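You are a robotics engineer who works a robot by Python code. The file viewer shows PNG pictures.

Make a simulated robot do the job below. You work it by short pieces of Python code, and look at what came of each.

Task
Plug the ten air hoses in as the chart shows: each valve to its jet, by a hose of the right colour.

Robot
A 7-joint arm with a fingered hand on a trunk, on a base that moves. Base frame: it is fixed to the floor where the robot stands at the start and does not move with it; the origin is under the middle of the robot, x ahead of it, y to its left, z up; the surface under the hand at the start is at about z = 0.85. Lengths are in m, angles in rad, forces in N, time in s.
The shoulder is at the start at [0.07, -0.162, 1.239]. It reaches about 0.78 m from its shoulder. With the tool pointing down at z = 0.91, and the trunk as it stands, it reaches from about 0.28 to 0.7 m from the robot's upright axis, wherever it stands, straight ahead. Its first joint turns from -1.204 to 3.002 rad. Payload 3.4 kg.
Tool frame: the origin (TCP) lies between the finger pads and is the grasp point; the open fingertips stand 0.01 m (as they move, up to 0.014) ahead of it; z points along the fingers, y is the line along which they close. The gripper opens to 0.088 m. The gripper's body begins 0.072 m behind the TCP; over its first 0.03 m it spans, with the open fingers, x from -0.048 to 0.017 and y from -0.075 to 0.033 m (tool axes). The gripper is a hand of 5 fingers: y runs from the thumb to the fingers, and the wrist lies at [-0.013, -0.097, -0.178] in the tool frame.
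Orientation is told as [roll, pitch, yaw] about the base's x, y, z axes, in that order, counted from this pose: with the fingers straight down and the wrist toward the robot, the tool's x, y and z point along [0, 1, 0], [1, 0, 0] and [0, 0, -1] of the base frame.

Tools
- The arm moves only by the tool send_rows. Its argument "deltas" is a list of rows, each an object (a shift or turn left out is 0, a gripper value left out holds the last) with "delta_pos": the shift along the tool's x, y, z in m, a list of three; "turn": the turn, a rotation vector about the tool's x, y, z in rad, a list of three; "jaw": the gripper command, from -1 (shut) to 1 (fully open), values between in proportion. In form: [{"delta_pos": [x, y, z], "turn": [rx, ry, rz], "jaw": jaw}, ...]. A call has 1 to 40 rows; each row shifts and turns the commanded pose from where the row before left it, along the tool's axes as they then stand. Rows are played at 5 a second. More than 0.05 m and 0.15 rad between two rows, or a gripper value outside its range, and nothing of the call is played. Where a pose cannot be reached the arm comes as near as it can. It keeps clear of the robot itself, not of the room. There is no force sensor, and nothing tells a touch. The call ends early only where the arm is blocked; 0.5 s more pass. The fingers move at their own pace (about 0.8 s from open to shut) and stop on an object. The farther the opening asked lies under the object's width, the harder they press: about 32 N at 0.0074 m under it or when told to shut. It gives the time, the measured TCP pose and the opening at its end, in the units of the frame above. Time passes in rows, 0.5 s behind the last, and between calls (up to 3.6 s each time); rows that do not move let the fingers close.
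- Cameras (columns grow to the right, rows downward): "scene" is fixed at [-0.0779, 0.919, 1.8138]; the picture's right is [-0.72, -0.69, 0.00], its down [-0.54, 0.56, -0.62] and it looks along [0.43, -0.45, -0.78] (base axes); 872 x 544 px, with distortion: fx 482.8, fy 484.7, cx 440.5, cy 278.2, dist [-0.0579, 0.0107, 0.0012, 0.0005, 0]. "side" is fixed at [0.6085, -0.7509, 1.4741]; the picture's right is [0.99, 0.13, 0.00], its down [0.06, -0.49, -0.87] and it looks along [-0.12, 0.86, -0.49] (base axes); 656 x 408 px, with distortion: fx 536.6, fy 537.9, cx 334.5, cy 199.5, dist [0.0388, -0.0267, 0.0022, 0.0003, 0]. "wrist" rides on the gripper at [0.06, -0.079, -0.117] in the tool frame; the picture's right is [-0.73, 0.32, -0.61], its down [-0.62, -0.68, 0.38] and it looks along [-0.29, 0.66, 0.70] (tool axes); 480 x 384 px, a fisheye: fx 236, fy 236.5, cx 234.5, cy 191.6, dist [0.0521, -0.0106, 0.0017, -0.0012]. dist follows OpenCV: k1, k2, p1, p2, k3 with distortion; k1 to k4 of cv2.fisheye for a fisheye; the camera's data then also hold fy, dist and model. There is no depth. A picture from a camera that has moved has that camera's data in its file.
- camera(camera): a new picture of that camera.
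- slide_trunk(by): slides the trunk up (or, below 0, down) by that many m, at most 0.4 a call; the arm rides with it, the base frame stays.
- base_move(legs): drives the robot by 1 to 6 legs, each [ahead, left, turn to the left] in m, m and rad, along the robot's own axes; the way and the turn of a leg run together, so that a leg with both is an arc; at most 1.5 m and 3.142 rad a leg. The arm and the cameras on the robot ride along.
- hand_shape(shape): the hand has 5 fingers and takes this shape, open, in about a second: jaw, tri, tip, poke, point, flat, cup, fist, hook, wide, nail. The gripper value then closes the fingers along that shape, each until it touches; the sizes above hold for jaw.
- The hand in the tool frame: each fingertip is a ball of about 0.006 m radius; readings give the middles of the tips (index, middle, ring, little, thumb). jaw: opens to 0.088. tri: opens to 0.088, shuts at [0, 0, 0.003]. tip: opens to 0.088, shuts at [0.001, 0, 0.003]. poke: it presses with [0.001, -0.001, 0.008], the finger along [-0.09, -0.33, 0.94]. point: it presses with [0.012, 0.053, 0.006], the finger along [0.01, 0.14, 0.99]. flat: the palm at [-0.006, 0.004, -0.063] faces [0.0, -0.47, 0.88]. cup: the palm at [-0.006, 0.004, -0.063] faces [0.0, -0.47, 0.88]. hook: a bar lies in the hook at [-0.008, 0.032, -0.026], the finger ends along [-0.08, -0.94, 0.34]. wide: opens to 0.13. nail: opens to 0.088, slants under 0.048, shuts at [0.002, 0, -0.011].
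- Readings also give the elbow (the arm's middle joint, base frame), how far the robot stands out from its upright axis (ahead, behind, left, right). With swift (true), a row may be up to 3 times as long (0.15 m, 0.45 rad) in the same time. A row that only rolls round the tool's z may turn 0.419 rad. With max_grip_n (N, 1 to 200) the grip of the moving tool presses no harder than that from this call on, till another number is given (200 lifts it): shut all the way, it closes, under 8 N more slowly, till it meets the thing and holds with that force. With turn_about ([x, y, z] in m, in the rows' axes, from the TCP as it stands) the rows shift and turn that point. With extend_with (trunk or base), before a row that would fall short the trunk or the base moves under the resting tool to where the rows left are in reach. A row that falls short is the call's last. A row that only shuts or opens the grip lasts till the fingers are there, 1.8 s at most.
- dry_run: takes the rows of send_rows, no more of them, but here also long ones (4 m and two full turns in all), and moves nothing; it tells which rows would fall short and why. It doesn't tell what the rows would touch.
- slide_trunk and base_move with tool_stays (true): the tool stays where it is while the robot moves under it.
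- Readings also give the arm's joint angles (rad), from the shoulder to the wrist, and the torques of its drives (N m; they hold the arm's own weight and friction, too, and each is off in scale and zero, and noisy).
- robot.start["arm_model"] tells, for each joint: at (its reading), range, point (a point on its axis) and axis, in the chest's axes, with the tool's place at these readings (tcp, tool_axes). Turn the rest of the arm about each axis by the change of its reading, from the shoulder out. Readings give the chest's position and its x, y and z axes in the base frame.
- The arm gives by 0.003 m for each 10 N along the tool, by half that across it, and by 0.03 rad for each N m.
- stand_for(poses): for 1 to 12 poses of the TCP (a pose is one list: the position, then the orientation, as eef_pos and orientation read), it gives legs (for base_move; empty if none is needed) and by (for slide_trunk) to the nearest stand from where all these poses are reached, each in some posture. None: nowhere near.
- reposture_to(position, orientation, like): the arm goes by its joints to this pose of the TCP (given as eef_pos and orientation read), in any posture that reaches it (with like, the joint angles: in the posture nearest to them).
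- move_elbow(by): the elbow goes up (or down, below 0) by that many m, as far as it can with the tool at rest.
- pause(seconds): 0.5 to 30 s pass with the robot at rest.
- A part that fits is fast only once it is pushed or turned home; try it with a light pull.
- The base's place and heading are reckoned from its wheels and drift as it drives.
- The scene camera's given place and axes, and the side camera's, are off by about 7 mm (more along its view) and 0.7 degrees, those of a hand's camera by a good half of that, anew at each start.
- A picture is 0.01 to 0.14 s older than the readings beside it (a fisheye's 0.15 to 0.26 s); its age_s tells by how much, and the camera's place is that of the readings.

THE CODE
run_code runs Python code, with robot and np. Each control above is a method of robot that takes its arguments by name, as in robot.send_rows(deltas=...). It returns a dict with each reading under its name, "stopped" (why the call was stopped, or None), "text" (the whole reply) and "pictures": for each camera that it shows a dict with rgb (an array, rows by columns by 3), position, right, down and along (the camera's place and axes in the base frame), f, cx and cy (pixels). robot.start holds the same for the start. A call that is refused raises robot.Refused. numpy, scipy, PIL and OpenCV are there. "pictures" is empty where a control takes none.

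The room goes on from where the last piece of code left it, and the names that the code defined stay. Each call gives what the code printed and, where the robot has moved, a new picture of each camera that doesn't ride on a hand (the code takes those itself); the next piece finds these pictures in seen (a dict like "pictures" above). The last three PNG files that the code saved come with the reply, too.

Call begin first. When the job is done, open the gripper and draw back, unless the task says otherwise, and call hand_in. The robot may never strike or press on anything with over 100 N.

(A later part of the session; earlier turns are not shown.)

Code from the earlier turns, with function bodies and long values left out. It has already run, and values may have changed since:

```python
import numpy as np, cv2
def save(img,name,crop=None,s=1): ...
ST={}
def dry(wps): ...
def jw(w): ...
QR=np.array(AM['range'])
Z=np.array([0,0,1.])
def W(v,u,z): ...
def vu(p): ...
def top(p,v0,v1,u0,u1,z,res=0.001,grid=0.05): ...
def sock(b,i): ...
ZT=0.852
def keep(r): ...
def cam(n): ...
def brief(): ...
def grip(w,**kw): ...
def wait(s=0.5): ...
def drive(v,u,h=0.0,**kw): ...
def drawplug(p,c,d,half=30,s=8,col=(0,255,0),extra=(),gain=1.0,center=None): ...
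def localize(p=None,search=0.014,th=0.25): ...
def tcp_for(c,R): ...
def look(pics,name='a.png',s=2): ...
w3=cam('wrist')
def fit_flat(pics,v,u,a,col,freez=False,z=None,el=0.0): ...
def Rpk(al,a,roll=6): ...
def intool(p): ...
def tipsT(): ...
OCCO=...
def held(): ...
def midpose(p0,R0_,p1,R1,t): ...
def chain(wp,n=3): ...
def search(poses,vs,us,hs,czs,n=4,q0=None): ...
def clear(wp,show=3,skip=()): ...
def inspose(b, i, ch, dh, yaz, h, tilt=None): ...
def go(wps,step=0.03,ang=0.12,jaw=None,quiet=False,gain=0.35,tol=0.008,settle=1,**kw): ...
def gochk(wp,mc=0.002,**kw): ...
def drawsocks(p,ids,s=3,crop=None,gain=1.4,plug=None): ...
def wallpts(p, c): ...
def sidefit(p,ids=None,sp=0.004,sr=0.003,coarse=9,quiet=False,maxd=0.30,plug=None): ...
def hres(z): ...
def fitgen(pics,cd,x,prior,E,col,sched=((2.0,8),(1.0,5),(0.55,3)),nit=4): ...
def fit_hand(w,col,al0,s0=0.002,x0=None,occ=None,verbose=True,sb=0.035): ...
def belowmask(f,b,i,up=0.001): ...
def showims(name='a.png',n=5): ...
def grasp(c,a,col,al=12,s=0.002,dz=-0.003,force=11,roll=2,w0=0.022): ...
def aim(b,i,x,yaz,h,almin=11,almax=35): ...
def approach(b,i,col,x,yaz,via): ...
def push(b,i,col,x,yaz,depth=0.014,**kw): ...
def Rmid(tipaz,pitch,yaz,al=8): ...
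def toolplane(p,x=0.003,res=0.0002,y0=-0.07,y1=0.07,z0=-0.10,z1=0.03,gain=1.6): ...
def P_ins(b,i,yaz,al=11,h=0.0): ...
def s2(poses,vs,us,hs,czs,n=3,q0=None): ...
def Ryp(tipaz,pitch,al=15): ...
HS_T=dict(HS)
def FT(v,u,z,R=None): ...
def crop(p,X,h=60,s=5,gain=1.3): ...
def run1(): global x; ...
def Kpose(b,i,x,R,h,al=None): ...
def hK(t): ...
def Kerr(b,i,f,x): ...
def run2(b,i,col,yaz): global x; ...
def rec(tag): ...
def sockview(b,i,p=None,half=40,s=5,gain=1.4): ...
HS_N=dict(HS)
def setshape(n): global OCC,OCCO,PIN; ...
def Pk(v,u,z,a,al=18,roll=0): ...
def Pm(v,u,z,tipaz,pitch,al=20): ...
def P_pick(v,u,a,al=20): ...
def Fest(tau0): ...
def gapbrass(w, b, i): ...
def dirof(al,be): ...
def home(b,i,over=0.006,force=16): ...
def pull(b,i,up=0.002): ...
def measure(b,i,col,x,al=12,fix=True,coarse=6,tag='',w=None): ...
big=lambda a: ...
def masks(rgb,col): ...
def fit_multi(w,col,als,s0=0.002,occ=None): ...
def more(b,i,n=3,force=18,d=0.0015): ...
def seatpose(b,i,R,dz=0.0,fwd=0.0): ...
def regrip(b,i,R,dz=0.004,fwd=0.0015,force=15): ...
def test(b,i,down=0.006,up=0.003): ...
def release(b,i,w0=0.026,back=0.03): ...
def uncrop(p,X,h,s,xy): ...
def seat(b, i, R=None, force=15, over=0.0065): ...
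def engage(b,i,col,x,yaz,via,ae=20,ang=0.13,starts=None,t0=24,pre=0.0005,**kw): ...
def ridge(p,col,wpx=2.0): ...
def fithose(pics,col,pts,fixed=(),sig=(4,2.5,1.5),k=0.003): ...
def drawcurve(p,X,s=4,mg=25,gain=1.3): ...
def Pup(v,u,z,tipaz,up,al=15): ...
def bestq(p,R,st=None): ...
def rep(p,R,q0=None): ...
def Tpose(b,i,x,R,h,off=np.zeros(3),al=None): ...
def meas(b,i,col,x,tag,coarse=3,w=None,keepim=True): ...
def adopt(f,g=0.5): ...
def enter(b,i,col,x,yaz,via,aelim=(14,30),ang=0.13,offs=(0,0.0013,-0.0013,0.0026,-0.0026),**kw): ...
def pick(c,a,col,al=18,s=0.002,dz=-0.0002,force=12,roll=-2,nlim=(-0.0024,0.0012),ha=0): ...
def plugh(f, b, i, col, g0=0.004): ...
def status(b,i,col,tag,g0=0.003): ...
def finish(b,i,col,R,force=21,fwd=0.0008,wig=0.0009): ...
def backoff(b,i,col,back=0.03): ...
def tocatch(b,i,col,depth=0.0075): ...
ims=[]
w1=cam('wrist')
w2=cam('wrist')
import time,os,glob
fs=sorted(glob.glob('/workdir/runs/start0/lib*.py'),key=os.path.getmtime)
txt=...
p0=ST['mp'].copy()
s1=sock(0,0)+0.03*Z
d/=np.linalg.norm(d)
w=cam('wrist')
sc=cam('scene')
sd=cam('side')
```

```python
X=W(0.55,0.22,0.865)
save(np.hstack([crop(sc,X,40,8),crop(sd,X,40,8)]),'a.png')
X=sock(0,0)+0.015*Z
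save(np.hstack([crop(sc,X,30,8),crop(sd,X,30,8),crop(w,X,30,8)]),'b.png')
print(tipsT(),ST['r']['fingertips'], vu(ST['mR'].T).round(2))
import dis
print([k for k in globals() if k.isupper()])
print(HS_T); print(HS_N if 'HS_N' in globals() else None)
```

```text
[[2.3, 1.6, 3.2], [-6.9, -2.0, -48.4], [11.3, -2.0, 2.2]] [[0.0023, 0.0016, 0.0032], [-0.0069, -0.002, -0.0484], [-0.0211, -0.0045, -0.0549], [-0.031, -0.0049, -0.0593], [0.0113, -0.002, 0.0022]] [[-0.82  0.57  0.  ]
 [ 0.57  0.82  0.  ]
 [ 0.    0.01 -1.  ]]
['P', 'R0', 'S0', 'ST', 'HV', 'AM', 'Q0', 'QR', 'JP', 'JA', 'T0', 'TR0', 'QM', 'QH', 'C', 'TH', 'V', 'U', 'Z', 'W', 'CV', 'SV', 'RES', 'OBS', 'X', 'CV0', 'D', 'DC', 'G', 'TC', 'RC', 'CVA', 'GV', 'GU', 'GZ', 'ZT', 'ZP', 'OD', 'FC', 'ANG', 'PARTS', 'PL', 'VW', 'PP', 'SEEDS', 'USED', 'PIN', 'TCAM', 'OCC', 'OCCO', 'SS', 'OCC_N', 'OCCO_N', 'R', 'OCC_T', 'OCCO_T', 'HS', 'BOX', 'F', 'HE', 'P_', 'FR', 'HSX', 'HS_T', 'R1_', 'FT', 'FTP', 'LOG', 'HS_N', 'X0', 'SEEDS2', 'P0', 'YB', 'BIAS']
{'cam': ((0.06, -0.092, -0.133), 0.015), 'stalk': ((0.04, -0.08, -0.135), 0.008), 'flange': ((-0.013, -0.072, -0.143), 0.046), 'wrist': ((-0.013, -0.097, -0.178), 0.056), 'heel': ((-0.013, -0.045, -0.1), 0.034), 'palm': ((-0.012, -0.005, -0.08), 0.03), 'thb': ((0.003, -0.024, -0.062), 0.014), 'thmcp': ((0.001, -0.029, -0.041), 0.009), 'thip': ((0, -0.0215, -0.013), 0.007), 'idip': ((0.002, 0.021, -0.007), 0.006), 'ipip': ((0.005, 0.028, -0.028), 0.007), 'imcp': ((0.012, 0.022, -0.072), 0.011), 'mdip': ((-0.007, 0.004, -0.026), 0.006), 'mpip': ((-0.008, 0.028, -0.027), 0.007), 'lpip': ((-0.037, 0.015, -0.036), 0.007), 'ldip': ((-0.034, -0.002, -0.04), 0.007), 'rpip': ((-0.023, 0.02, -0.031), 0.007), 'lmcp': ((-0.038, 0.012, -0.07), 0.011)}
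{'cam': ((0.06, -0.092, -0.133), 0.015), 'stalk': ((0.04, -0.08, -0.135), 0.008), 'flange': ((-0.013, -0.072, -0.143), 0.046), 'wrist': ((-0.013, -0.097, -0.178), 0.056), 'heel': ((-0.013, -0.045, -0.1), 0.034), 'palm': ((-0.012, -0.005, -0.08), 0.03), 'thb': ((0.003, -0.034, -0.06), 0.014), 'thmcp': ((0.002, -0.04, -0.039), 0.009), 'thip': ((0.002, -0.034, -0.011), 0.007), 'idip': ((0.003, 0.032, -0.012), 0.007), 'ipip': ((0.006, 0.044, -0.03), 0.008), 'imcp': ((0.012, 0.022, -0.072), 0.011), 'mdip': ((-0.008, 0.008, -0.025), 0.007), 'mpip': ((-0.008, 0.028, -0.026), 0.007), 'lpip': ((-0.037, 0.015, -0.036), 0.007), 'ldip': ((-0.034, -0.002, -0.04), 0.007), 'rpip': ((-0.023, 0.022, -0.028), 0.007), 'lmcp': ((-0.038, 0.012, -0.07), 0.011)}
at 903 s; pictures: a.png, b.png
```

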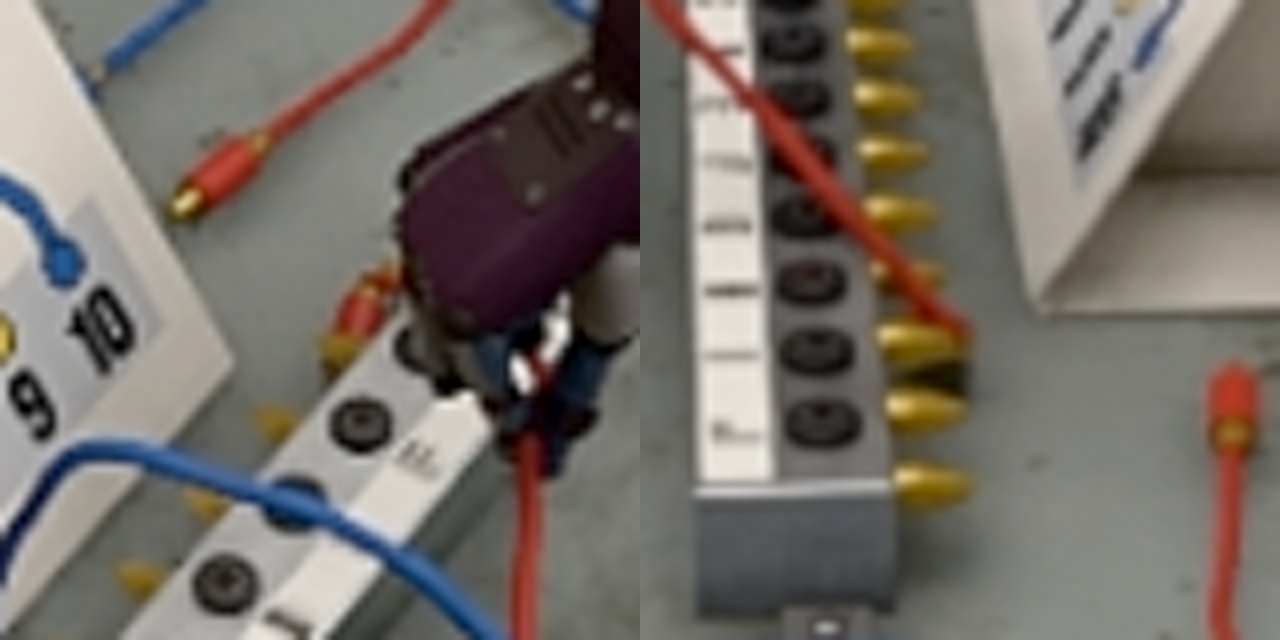

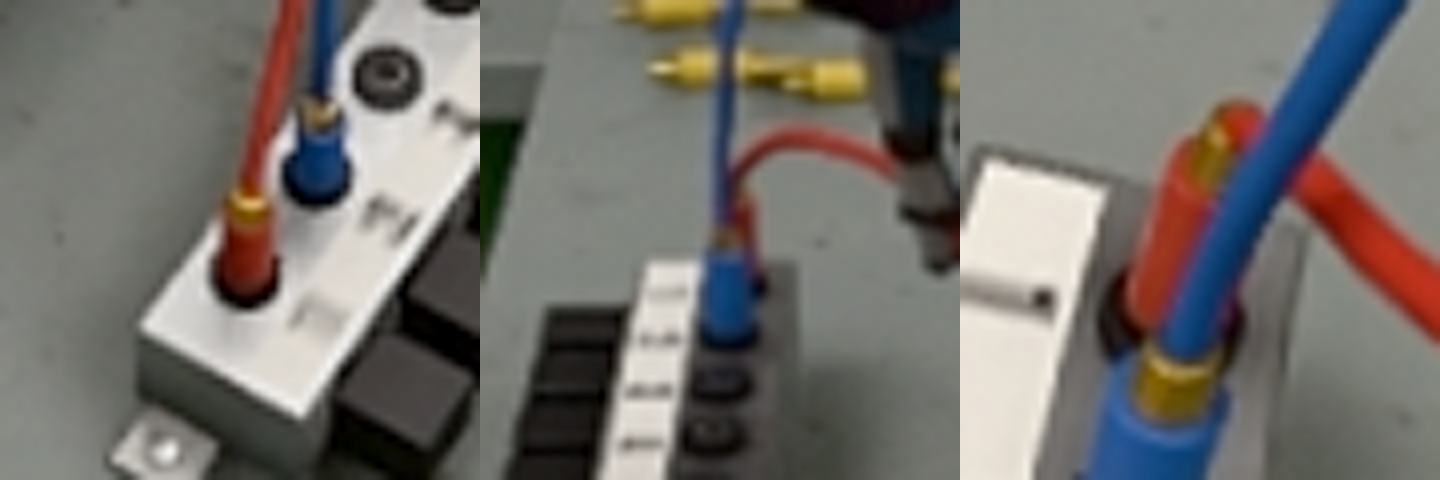

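```python
R=ST['R'].copy()
go([(W(0.440,0.305,0.945),R)],step=0.012,quiet=True)
grip(0.03)
go([(W(0.445,0.27,0.985),R),(W(0.50,0.17,1.0),R)],step=0.02)
w=cam('wrist'); sc=cam('scene'); sd=cam('side')
save(w['rgb'],'a.png',None,2)
X=W(0.52,0.22,0.875)
save(np.hstack([crop(sc,X,60,5),crop(sd,X,60,5)]),'b.png')
```

```text
t909 vuz[0.5014, 0.1699, 1.0028] w0.0316 q[-0.34, 1.61, -0.81, 1.63, -0.95, -0.26, 2.72] elb[0.39, -0.0, 1.42] base[-0.076, 0.097, 1.161] cz1.433  err [ 1.4 -0.1  2.8] 0.0
at 909 s; pictures: scene, side, a.png, b.png
```

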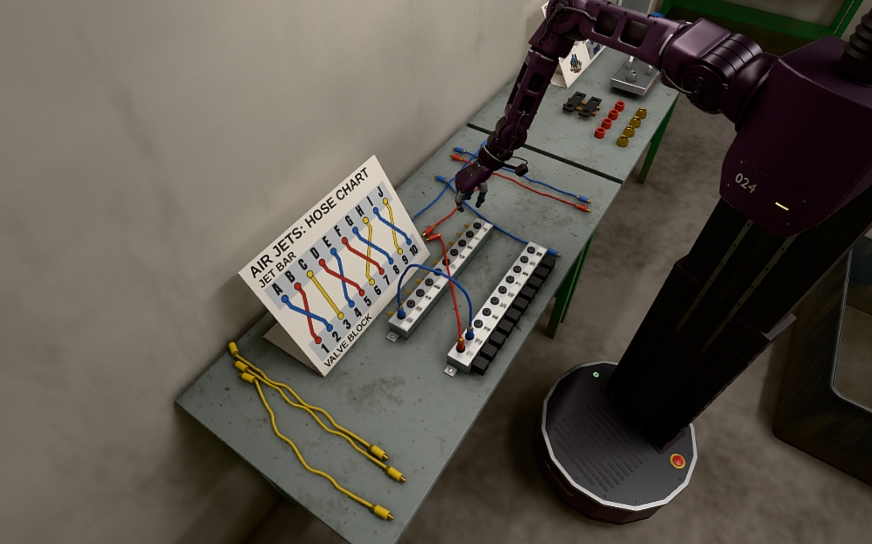

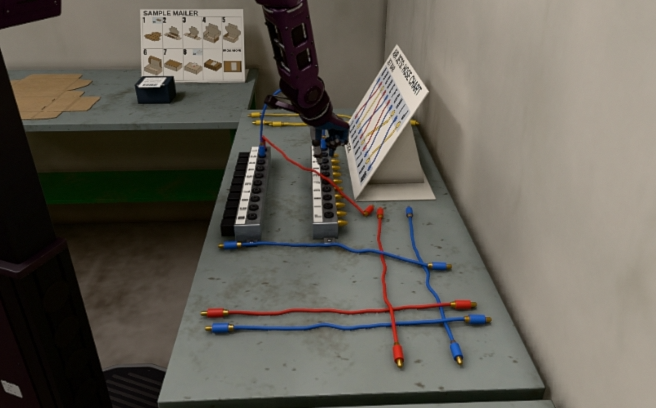

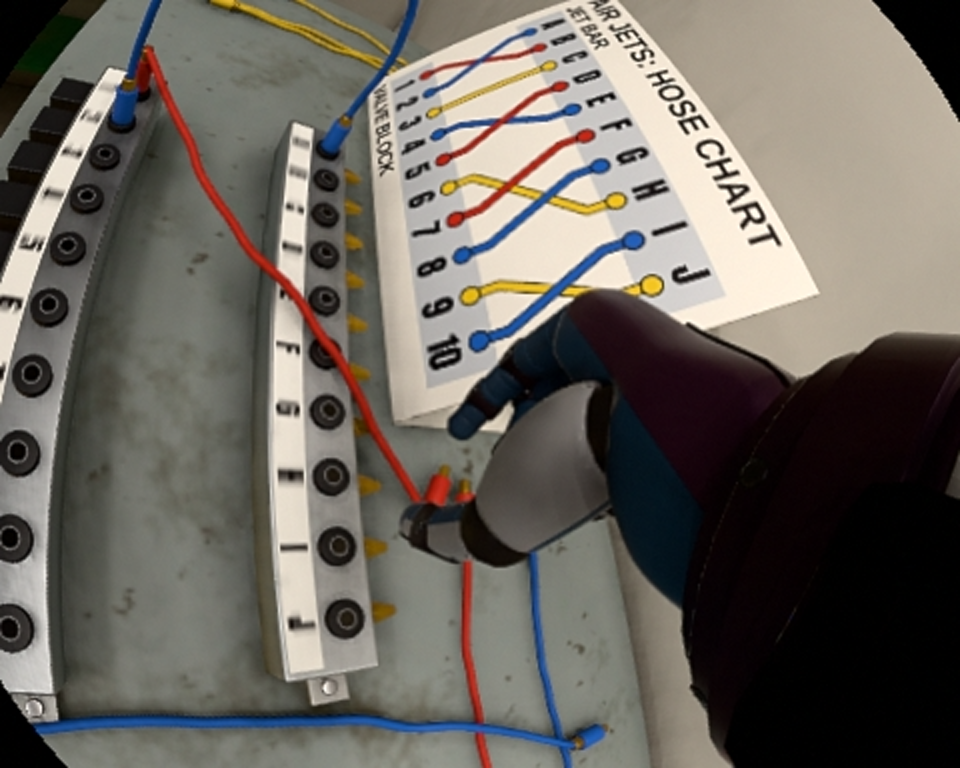

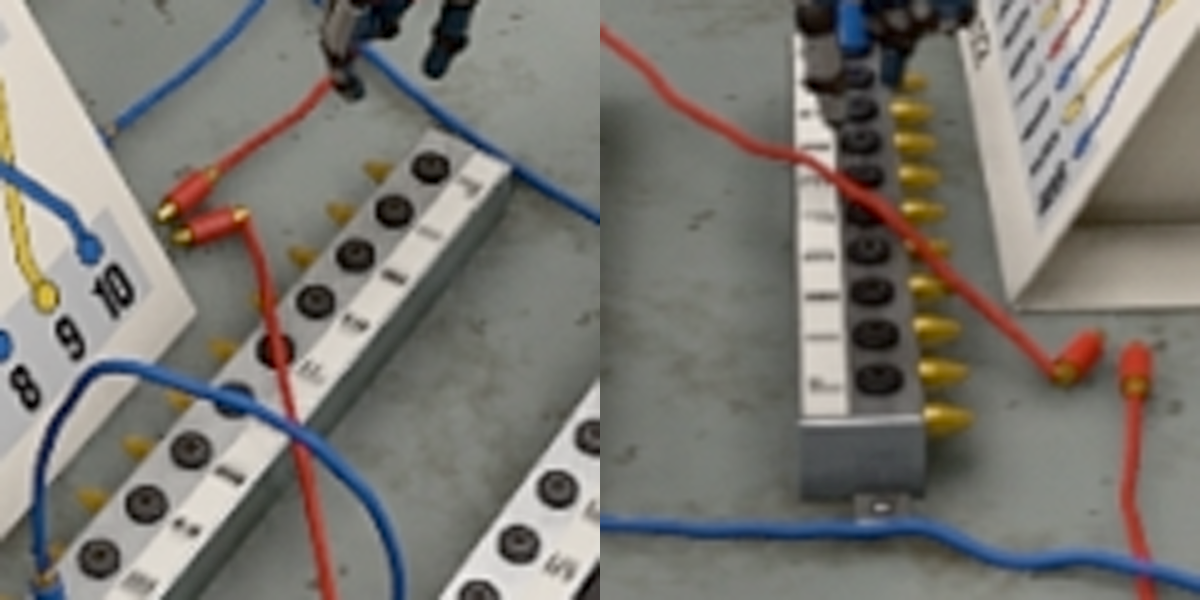

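```python
w=localize(cam('wrist'))
save(top(w,0.26,0.76,-0.08,0.32,ZT+0.004,0.0005),'a.png')
ww=dict(w); ww['occ']=cv2.dilate(OCCO,np.ones((3,3),np.uint8))
c,d,a,e=fit_flat([ww,sc,sd],0.603,0.19,60,'r'); print(vu(c),a,e)
save(np.hstack([drawplug(p,c,d,25,8) for p in (w,sc,sd)]),'b.png')
cR,aR=c,a
print(QR)
```

```text
localize n 11 good 11 shift [-0.5 -1.7 -0.5] yaw -0.0015 tilt [0.0008 0.0018] res 0.14
[0.5966 0.1896 0.8578] 57.20944422064901 0.18354305264107287
[[-1.1519  2.9671]
 [-0.4014  2.5656]
 [-2.5656  2.5656]
 [ 0.0349  2.5133]
 [-2.8623  2.8623]
 [-1.4137  1.4137]
 [-3.002   3.002 ]]
at 909 s; pictures: a.png, b.png
```

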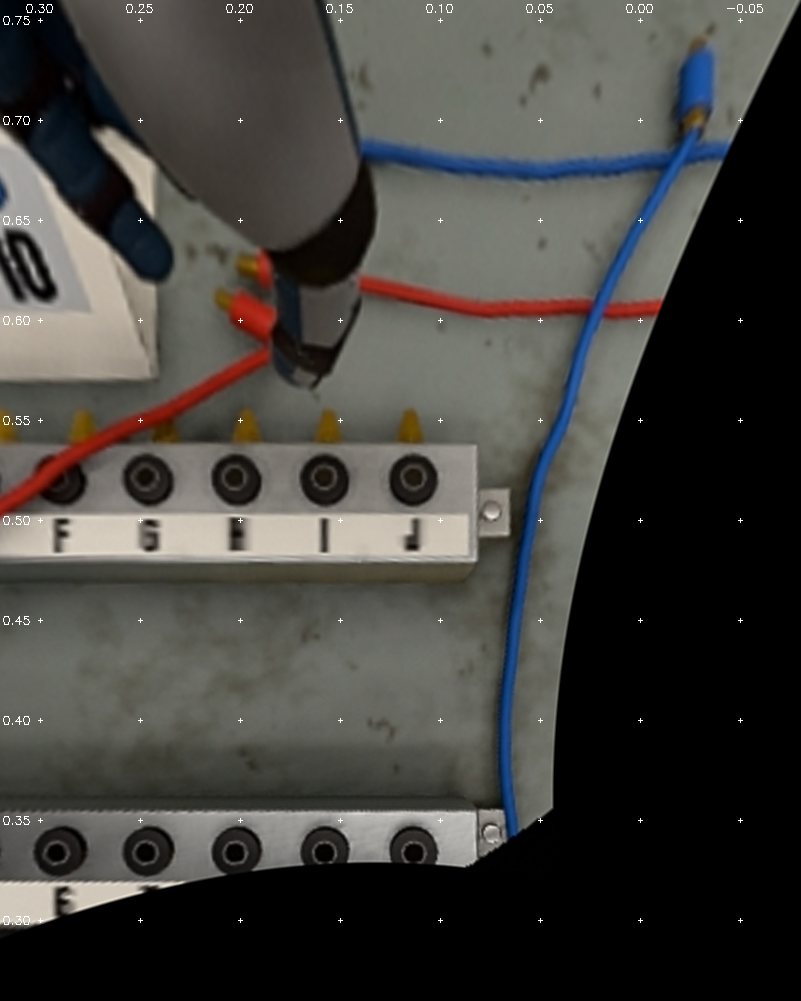

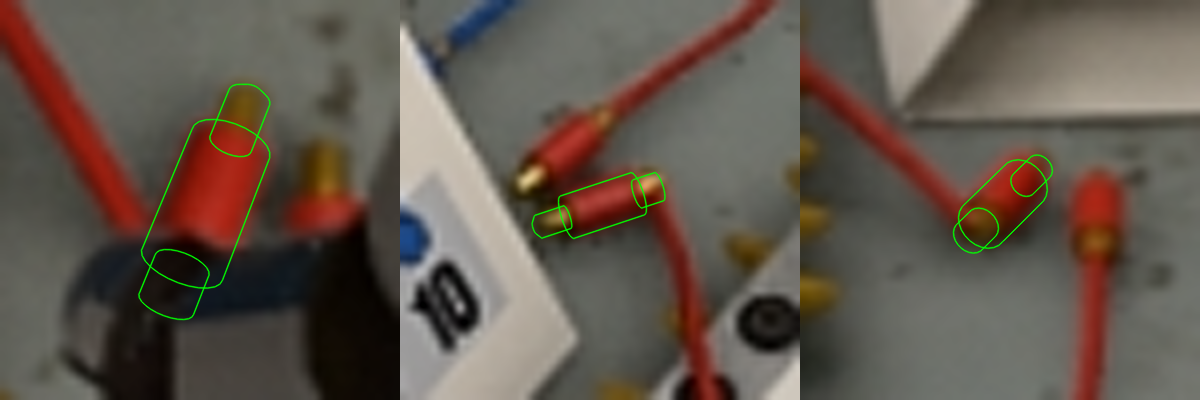

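```python
src='''
def Ph(v,u,z,a,al=0,roll=0):
    # pinch point (between the fingertips) at v,u,z; tool x toward azimuth a
    R=Rpk(al,a,roll); return (tcp_for(W(v,u,z),R),R)
def pics3(name='a.png',s=2):
    global w,sc,sd
    w=cam('wrist'); sc=cam('scene'); sd=cam('side'); save(w['rgb'],name,None,s)
'''
open('lib31.py','w').write(src); exec(src)
wp=[Ph(0.43,0.11,0.96,165,10),Ph(0.385,0.067,0.89,178,10)]
print(dry(wp+[Ph(0.385,0.067,0.857,178,10),Ph(0.39,-0.068,0.865,183,10)])[:300])
clear([Ph(0.385,0.067,0.89,178,10),Ph(0.385,0.067,0.857,178,10)],5,skip=('table',))
gochk(wp,jaw=jw(0.02),settle=2); w=cam('wrist')
save(top(w,0.28,0.48,-0.02,0.16,ZT+0.0033,0.0003,0.02),'a.png')
```

```text
would fall short: row 1, 2, 3, 4 (row 1: joint 7 at its end (1 is at the shoulder); short by 0.08 m and 0.314 rad; the last pose is in reach with the trunk moved by -0.1 m; with extend_with the robot looks for a place from which the rows are in reach)
fingertips at the last pose, as now bent (base f
clear [('valve', 19, 'ipip', '3/3'), ('vsock', 27, 'ipip', '3/3'), ('jet', 37, 'lpip', '3/3'), ('jsock', 59, 'lmcp', '3/3'), ('coil', 68, 'ipip', '3/3')]
would fall short: row 1, 2 (row 1: joint 7 at its end (1 is at the shoulder); short by 0.08 m and 0.314 rad; another posture of the arm reaches the last pose; with extend_with the robot looks for a place from which the rows are in reach)

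Traceback (most recent call last):
  File "code152", line 13, in <module>
    gochk(wp,jaw=jw(0.02),settle=2); w=cam('wrist')
    ~~~~~^^^^^^^^^^^^^^^^^^^^^^^^^^
Stop
at 909 s; pictures: scene, side
```

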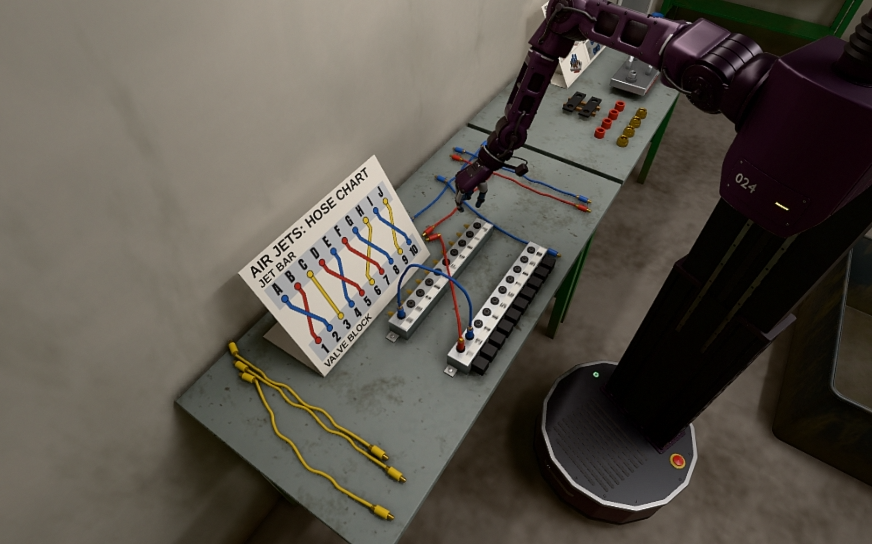

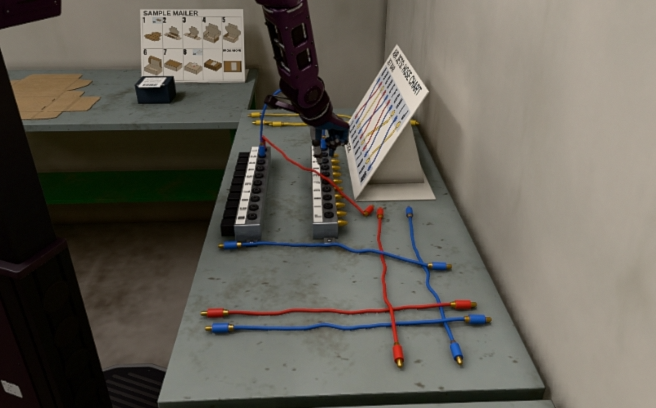

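```python
PS=[Ph(0.385,0.067,0.857,178,10),Ph(0.39,-0.068,0.865,183,10),Ph(0.575,0.203,0.865,118,10),Ph(0.52,0.16,0.97,110,10),Ph(0.42,0.12,0.865,100,10)]
t=time.time(); o=s2(PS,[-0.076,-0.02,0.03],[-0.05,0.03,0.097],[0.5,0.8,1.161],[1.36,1.435],n=6); print(time.time()-t)
```

```text
0.57 [0.03 0.1  0.8  1.44] [0.2, 1.1, -1.4, 1.4, 0.3, 0.2, 0.6] [-0.5, 0.5, -0.3, 1.7, -0.3, -0.7, 1.4] elb [0.23, -0.14, 1.18]
   0.54 [-0.02  0.03  1.16  1.44] [-0.4, 1.1, -0.8, 1.3, 0.3, 0.3, 0.7] [-0.6, 0.5, -0.0, 1.6, -0.3, -0.7, 1.6] elb [0.24, -0.14, 1.19]
   0.54 [-0.02  0.1   0.8   1.44] [0.0, 1.0, -1.0, 1.2, -0.6, 0.4, 1.3] [0.3, 1.0, -1.5, 1.6, -0.3, -0.9, 2.4] elb [0.36, -0.09, 1.25]
   0.5 [-0.02 -0.05  1.16  1.44] [-0.0, 1.1, -1.1, 1.3, 0.2, 0.2, 0.9] [-0.2, 0.7, -0.5, 1.6, -0.2, -0.9, 1.9] elb [0.31, -0.15, 1.19]
   0.46 [-0.02  0.03  0.8   1.44] [0.3, 1.0, -1.2, 1.3, -0.7, 0.3, 1.5] [0.5, 0.9, -1.7, 1.6, -0.2, -1.0, 2.4] elb [0.37, -0.1, 1.24]
   0.44 [0.03 0.1  0.5  1.44] [0.4, 0.9, -1.5, 1.4, -1.0, 0.3, 1.7] [0.6, 0.8, -1.8, 1.6, -0.3, -1.0, 2.3] elb [0.37, -0.12, 1.23]
1.8286378383636475
at 909 s; pictures: none, as the robot has not moved
```

```python
drive(0.01,0.08,0.85)
rep(*Ph(0.41,0.08,0.98,178,10),q0=[0.2,1.1,-1.3,1.4,0.2,0.2,0.7])
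w=localize()
gochk([Ph(0.385,0.067,0.885,178,10)],jaw=jw(0.02),settle=2); w=cam('wrist')
save(top(w,0.28,0.48,-0.02,0.16,ZT+0.0033,0.0003,0.02),'a.png')
```

```text
drive t911 vuz[0.5802, -0.0251, 1.0028] w0.0316 q[-0.34, 1.61, -0.81, 1.63, -0.95, -0.26, 2.72] elb[0.42, -0.16, 1.42] base[0.006, 0.083, 0.856] cz1.434 
like [ 0.5   1.47 -1.59  1.82 -0.13  0.16  1.21] 0.7
repost t913 vuz[0.4103, 0.0816, 0.9827] w0.0316 q[-0.17, 1.56, -0.87, 1.95, -0.6, 0.14, 1.69] elb[0.42, -0.16, 1.37] base[0.006, 0.083, 0.856] cz1.404 
localize n 4 good 4 shift [ 1.1 -2.2 -0. ] yaw -0.0039 tilt [ 0. -0.] res 0.09
t914 vuz[0.3862, 0.0669, 0.8895] w0.0186 q[-0.21, 1.22, -0.86, 1.64, -0.69, 0.2, 1.56] elb[0.38, -0.16, 1.29] base[0.007, 0.082, 0.853] cz1.413  err [ 0.7 -0.7  1.5] 0.007
at 914 s; pictures: scene, side, a.png
```

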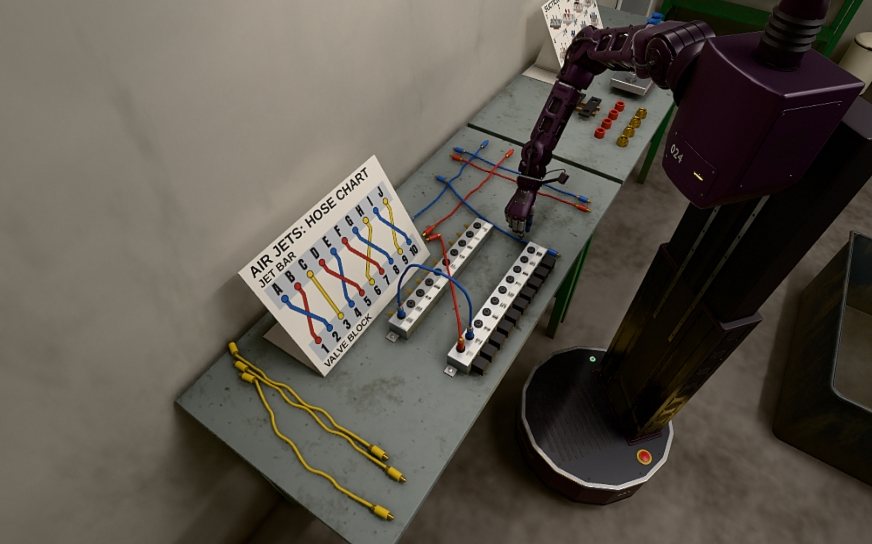

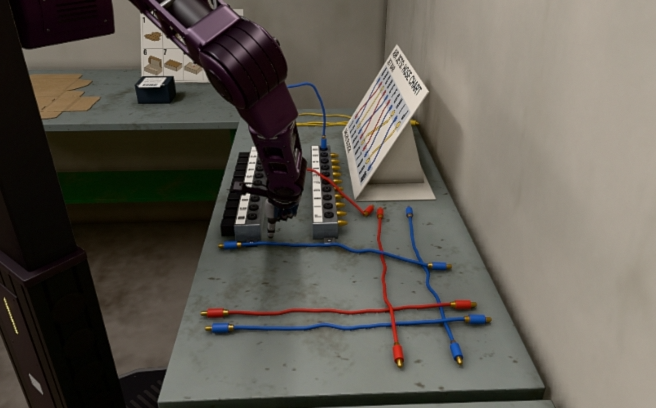

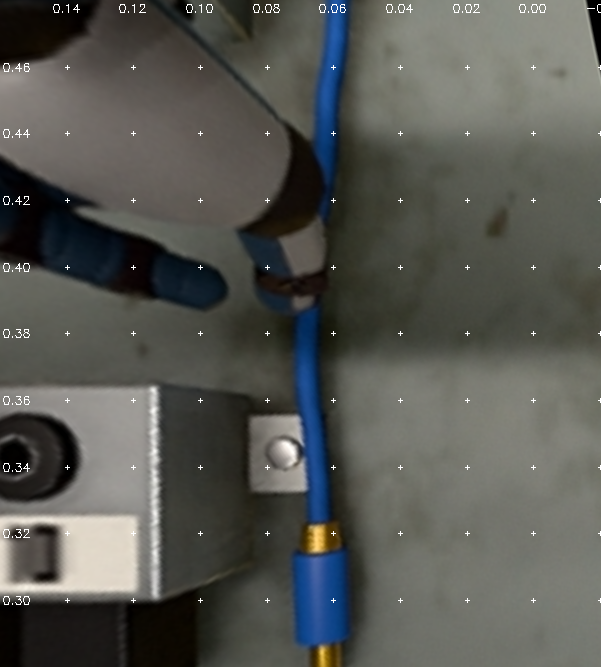

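```python
go([Ph(0.385,0.066,0.865,178,10),Ph(0.385,0.066,0.8555,178,10)+(0.005,)],step=0.01,quiet=True,gain=0)
keep(robot.send_rows(deltas=[{'jaw':jw(0.002)},{},{}],max_grip_n=6)); print(ST['r']['grip_width'],tipsT())
go([Ph(0.385,0.064,0.868,178,10)+(0.006,),Ph(0.398,-0.062,0.868,183,10),Ph(0.398,-0.062,0.858,183,10)],step=0.015,quiet=True)
print(ST['r']['grip_width'],tipsT())
grip(0.02)
go([Ph(0.398,-0.062,0.90,183,10),Ph(0.46,0.06,0.98,150,10),Ph(0.565,0.195,0.95,118,10)],step=0.03,settle=2)
pics3()
X,Pp=fithose([w,sc,sd],'r',[(0.585,0.172,0.858),(0.562,0.215,0.873),(0.535,0.25,0.888),(0.505,0.28,0.899)])
print(vu(X[::3]).round(4))
save(np.hstack([drawcurve(p,X) for p in (w,sc,sd)]),'b.png')
```

```text
0.0058 [[0.9, 5.3, 3.3], [-6.2, -3.0, -42.1], [1.2, -9.7, 1.7]]
0.0027 [[1.8, 5.8, 3.1], [-7.1, -2.8, -44.8], [0.8, -9.2, 2.5]]
t926 vuz[0.5639, 0.1906, 0.9537] w0.0213 q[0.2, 1.03, -0.78, 1.56, 0.38, -0.59, 1.25] elb[0.4, -0.1, 1.26] base[0.007, 0.083, 0.853] cz1.429  err [-1.9 -4.2  0.7] 0.004
[[0.5866 0.1766 0.8601]
 [0.571  0.1895 0.8668]
 [0.5564 0.2026 0.8735]
 [0.5435 0.2163 0.8803]
 [0.5327 0.2301 0.8868]
 [0.523  0.2432 0.8925]
 [0.5137 0.2547 0.8968]
 [0.5044 0.2646 0.8997]
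 [0.4951 0.2737 0.9021]]
at 926 s; pictures: scene, side, a.png, b.png
```

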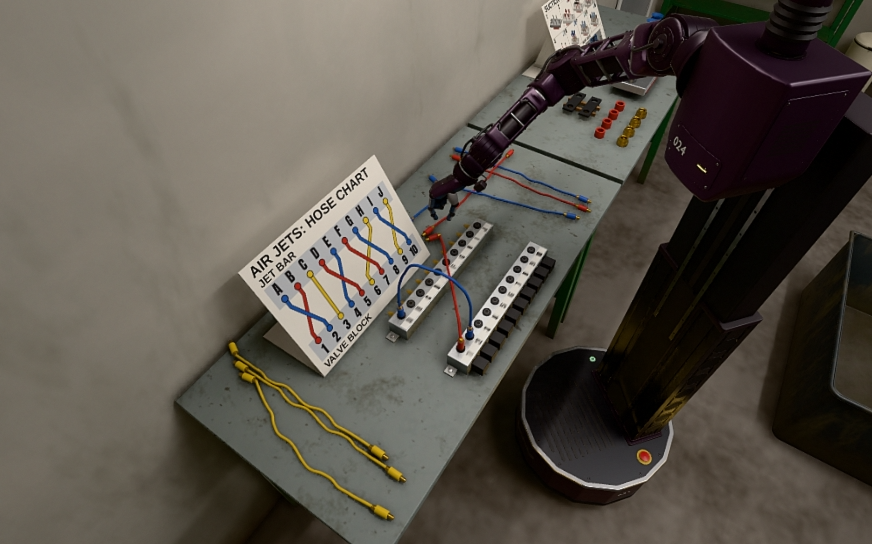

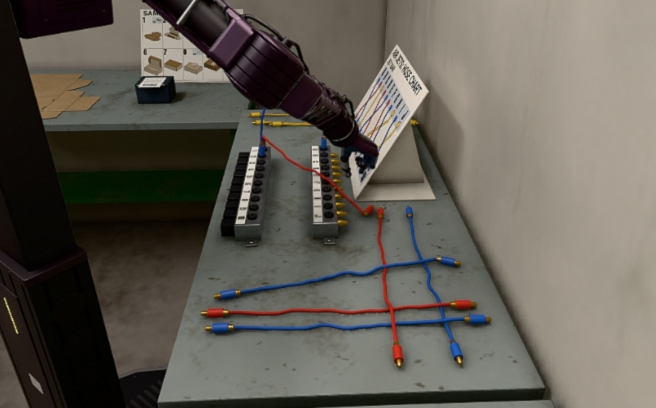

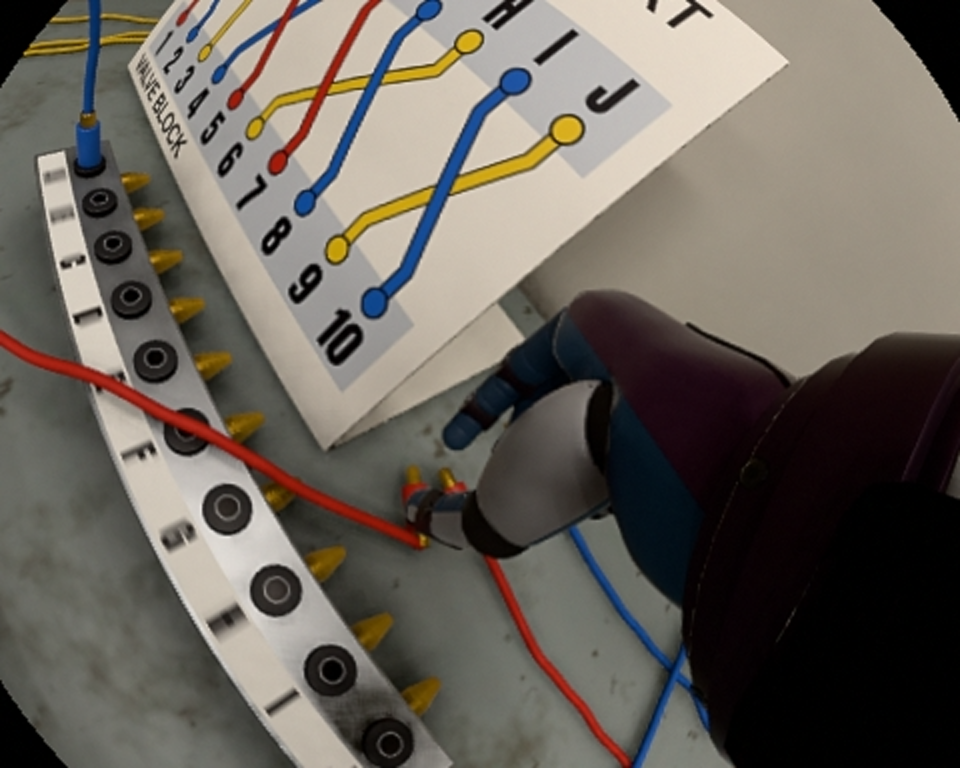

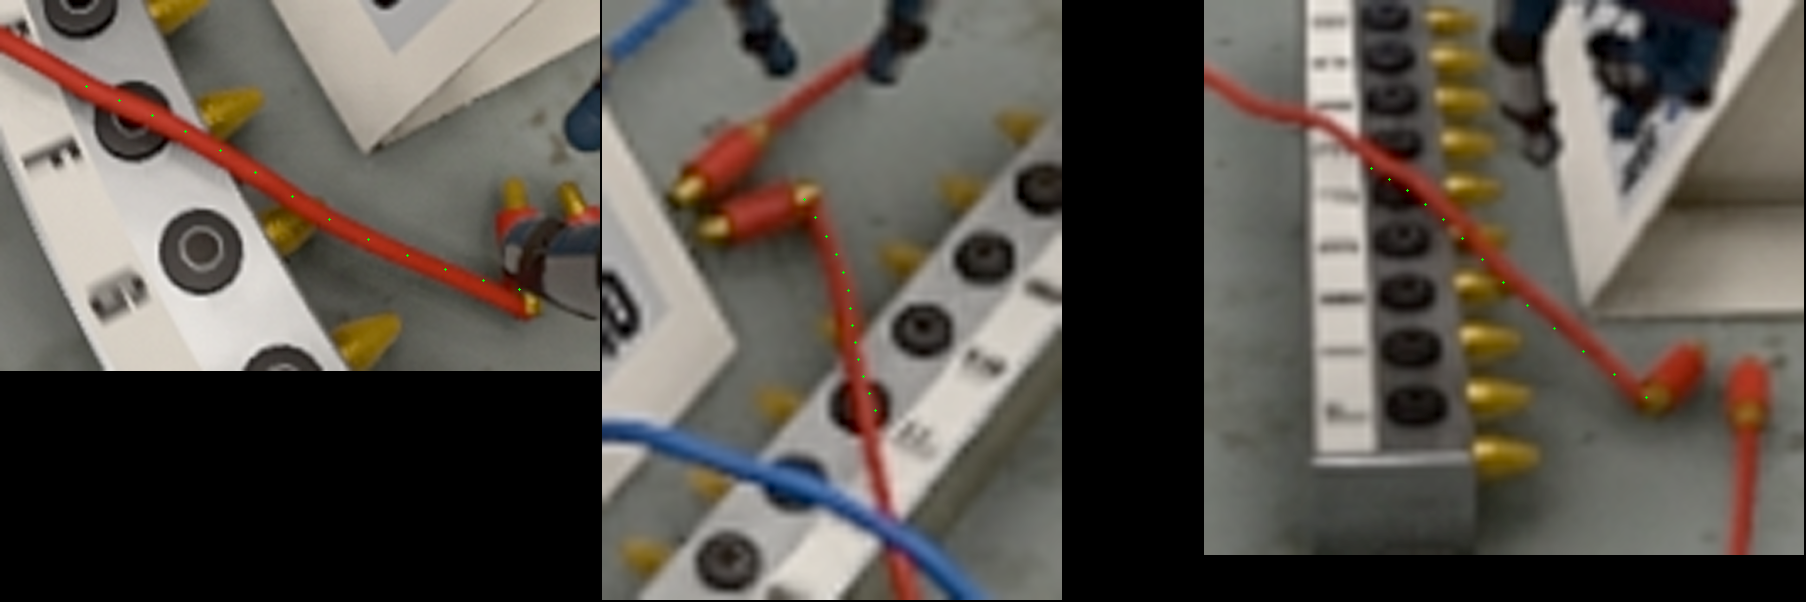

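```python
w=localize(w)
wp=[Ph(0.570,0.190,0.89,133,5),Ph(0.570,0.190,0.8645,133,5)+(0.008,)]
clear(wp,4)
go(wp,step=0.02,jaw=jw(0.018),quiet=True,settle=2); w0=cam('wrist')
keep(robot.send_rows(deltas=[{'jaw':jw(0.002)},{},{}],max_grip_n=8)); print(ST['r']['grip_width'],tipsT())
def circ1(b,i,a,z,r=0.35):
    s=vu(sock(b,i)); h=np.sqrt(r*r-(z-0.935)**2); return s[0]+h*np.cos(np.radians(a)),s[1]+h*np.sin(np.radians(a)),z
go([Ph(*circ1(0,0,310,0.90),133,5),Ph(*circ1(0,0,309,0.965),130,5)],step=0.012,quiet=True,settle=2)
w1=cam('wrist'); sd=cam('side'); print(ST['r']['grip_width'],tipsT())
X=ST['p']
save(np.hstack([crop(w0,w0['tp'],60,5),crop(w1,X,60,5),crop(sd,X,60,5)]),'a.png')
```

```text
localize n 7 good 7 shift [ 0.2  3.3 -0. ] yaw -0.0016 tilt [0.0016 0.0002] res 0.1
clear [('noz', 4, 'thip', '2/2'), ('table', 18, 'idip', '2/2'), ('chart', 22, 'ipip', '2/2'), ('jet', 27, 'thmcp', '2/2')]
0.0028 [[1.5, 6.5, 3.5], [-6.8, -3.2, -39.9], [-1.2, -8.0, 2.8]]
0.0019 [[1.5, 6.5, 3.5], [-6.8, -3.2, -39.9], [-1.2, -8.0, 2.8]]
at 933 s; pictures: scene, side, a.png
```

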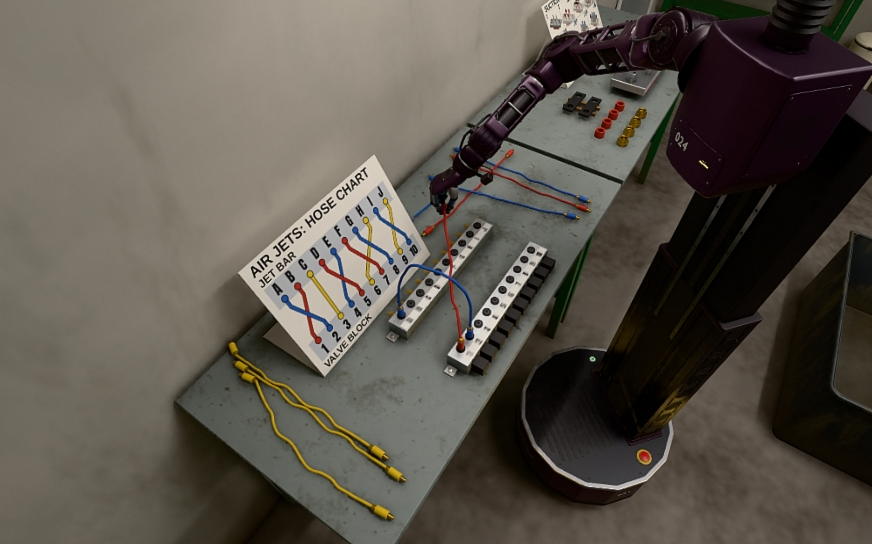

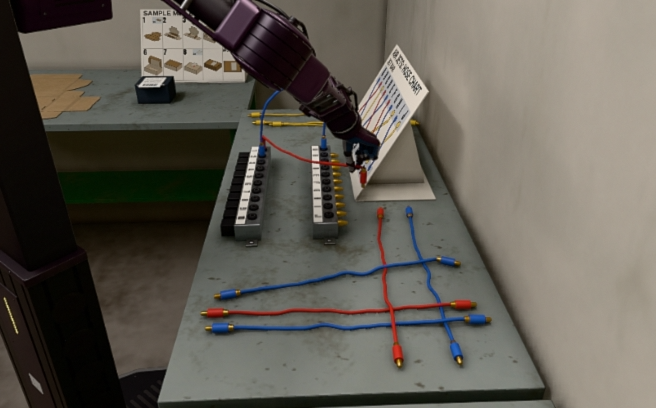

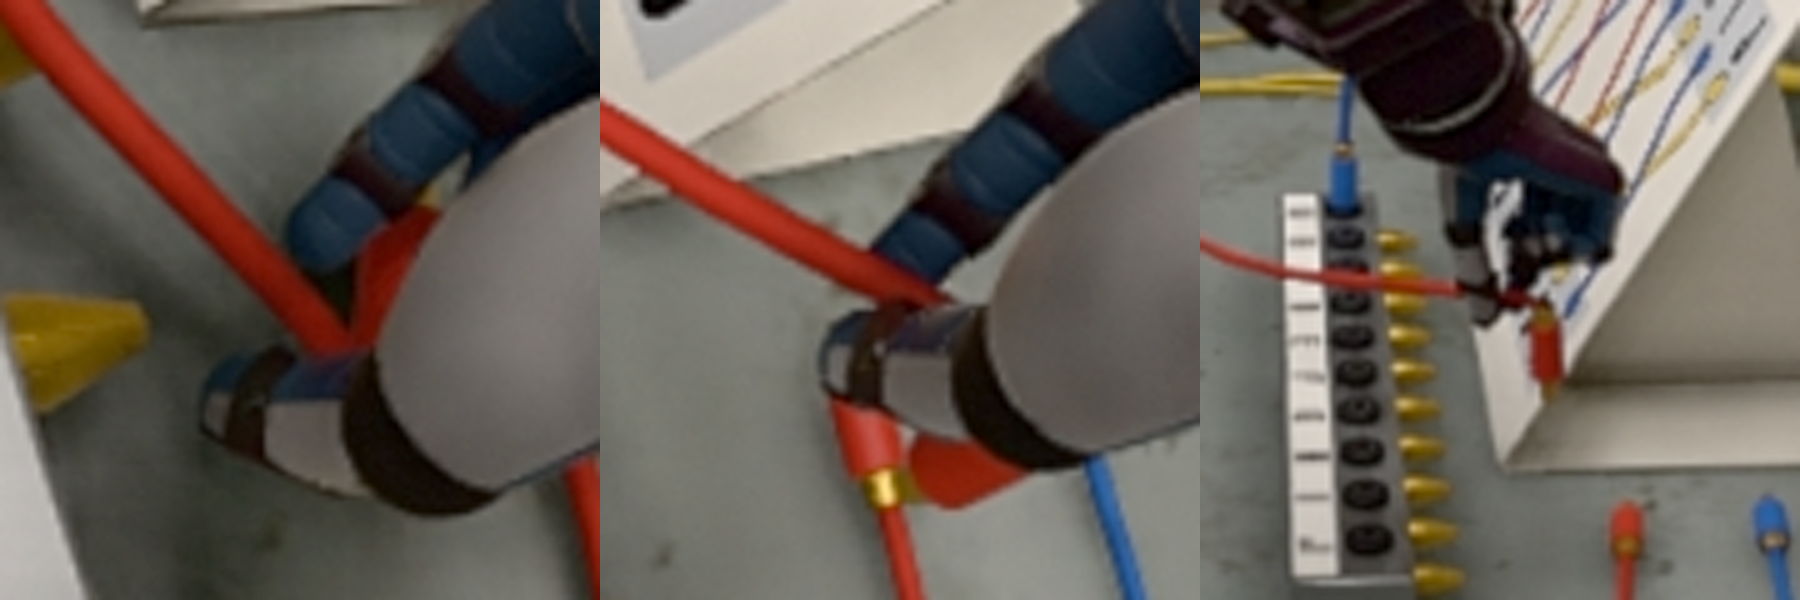

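```python
wp=[Ph(*circ1(0,0,a,z,r),a-180,5) for a,z,r in ((300,0.975,0.35),(290,0.975,0.35),(280,0.96,0.352),(276.5,0.93,0.354))]
wp2=[Ph(*circ1(0,0,a,z,r),a-180,5) for a,z,r in ((276.5,0.899,0.354),(278,0.894,0.354),(280,0.887,0.354),(282,0.874,0.354),(283.3,0.861,0.353))]
print(dry(wp+wp2)[:200]); clear(wp+wp2,4)
go(wp,step=0.015,quiet=True,settle=3)
w0=cam('wrist'); sd0=cam('side')
go(wp2,step=0.006,quiet=True,settle=2)
w1=cam('wrist'); sd=cam('side'); print(ST['r']['grip_width'],tipsT(),brief())
X=ST['p']
save(np.hstack([crop(w0,w0['tp'],60,4),crop(sd0,w0['tp'],60,4),crop(w1,X,60,4),crop(sd,X,60,4)]),'a.png')
```

```text
every row is in reach
fingertips at the last pose, as now bent (base frame): [[0.402, 0.193, 0.861], [0.398, 0.179, 0.904], [0.4, 0.164, 0.908], [0.403, 0.155, 0.914], [0.39, 0.187, 0.862]]
clear [('jet', 11, 'mpip', '22/22'), ('table', 15, 'idip', '22/22'), ('vsock', 15, 'thip', '16/22'), ('valve', 17, 'thip', '17/22')]
0.0044 [[1.9, 4.6, 2.1], [-6.9, -2.2, -49.5], [-0.1, -5.1, 1.6]] t944 vuz[0.4224, 0.1208, 0.866] w0.0044 q[-0.2, 0.82, -0.77, 1.66, -0.34, -0.9, 1.88] elb[0.32, -0.13, 1.21] base[0.007, 0.086, 0.852] cz1.436
at 944 s; pictures: scene, side, a.png
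```

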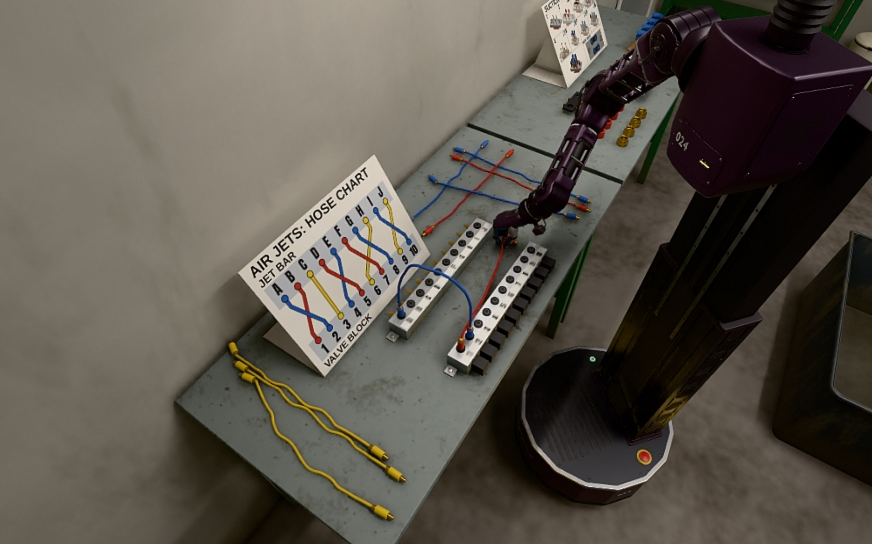

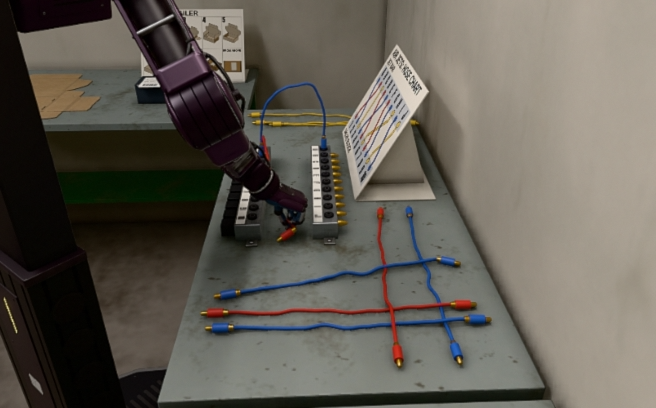

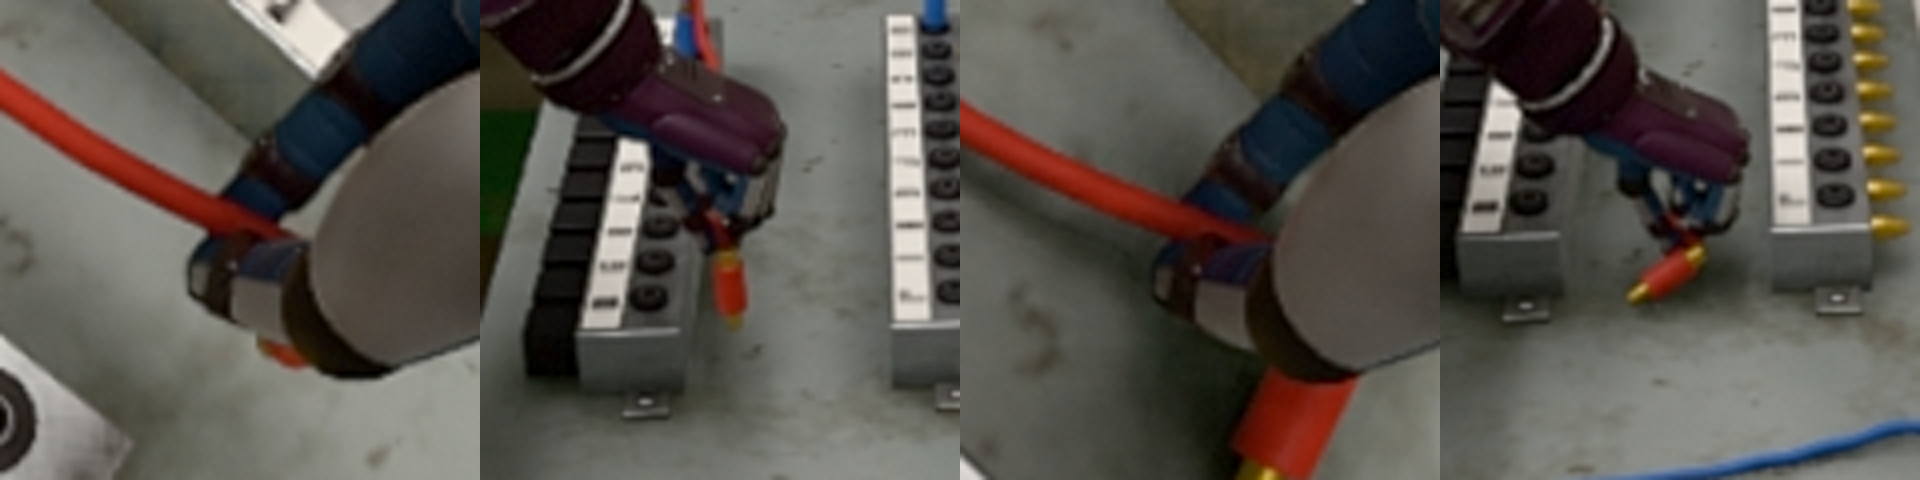

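```python
go([Ph(*circ1(0,0,283.8,0.857,0.354),103,5)],step=0.004,quiet=True,gain=0)
keep(robot.send_rows(deltas=[{'jaw':jw(0.006)},{'jaw':jw(0.012)},{'jaw':jw(0.018)},{}]))
go([(ST['p']+0.03*Z,ST['R']),Ph(0.42,0.09,0.97,130,10)],step=0.02,quiet=True,settle=2)
pics3(); w=localize(w)
ww=dict(w); ww['occ']=OCCO
c,d,a,e=fit_flat([ww,sc,sd],0.412,0.085,205,'r'); print(vu(c),a,e)
save(np.hstack([drawplug(p,c,d,30,8) for p in (w,sc,sd)]),'b.png')
```

```text
localize n 10 good 10 shift [-0.9 -2.3  0.1] yaw 0.0002 tilt [0.0006 0.001 ] res 0.12
[0.4199 0.0907 0.8578] 198.1920018222907 0.1749034656952613
at 948 s; pictures: scene, side, a.png, b.png
```

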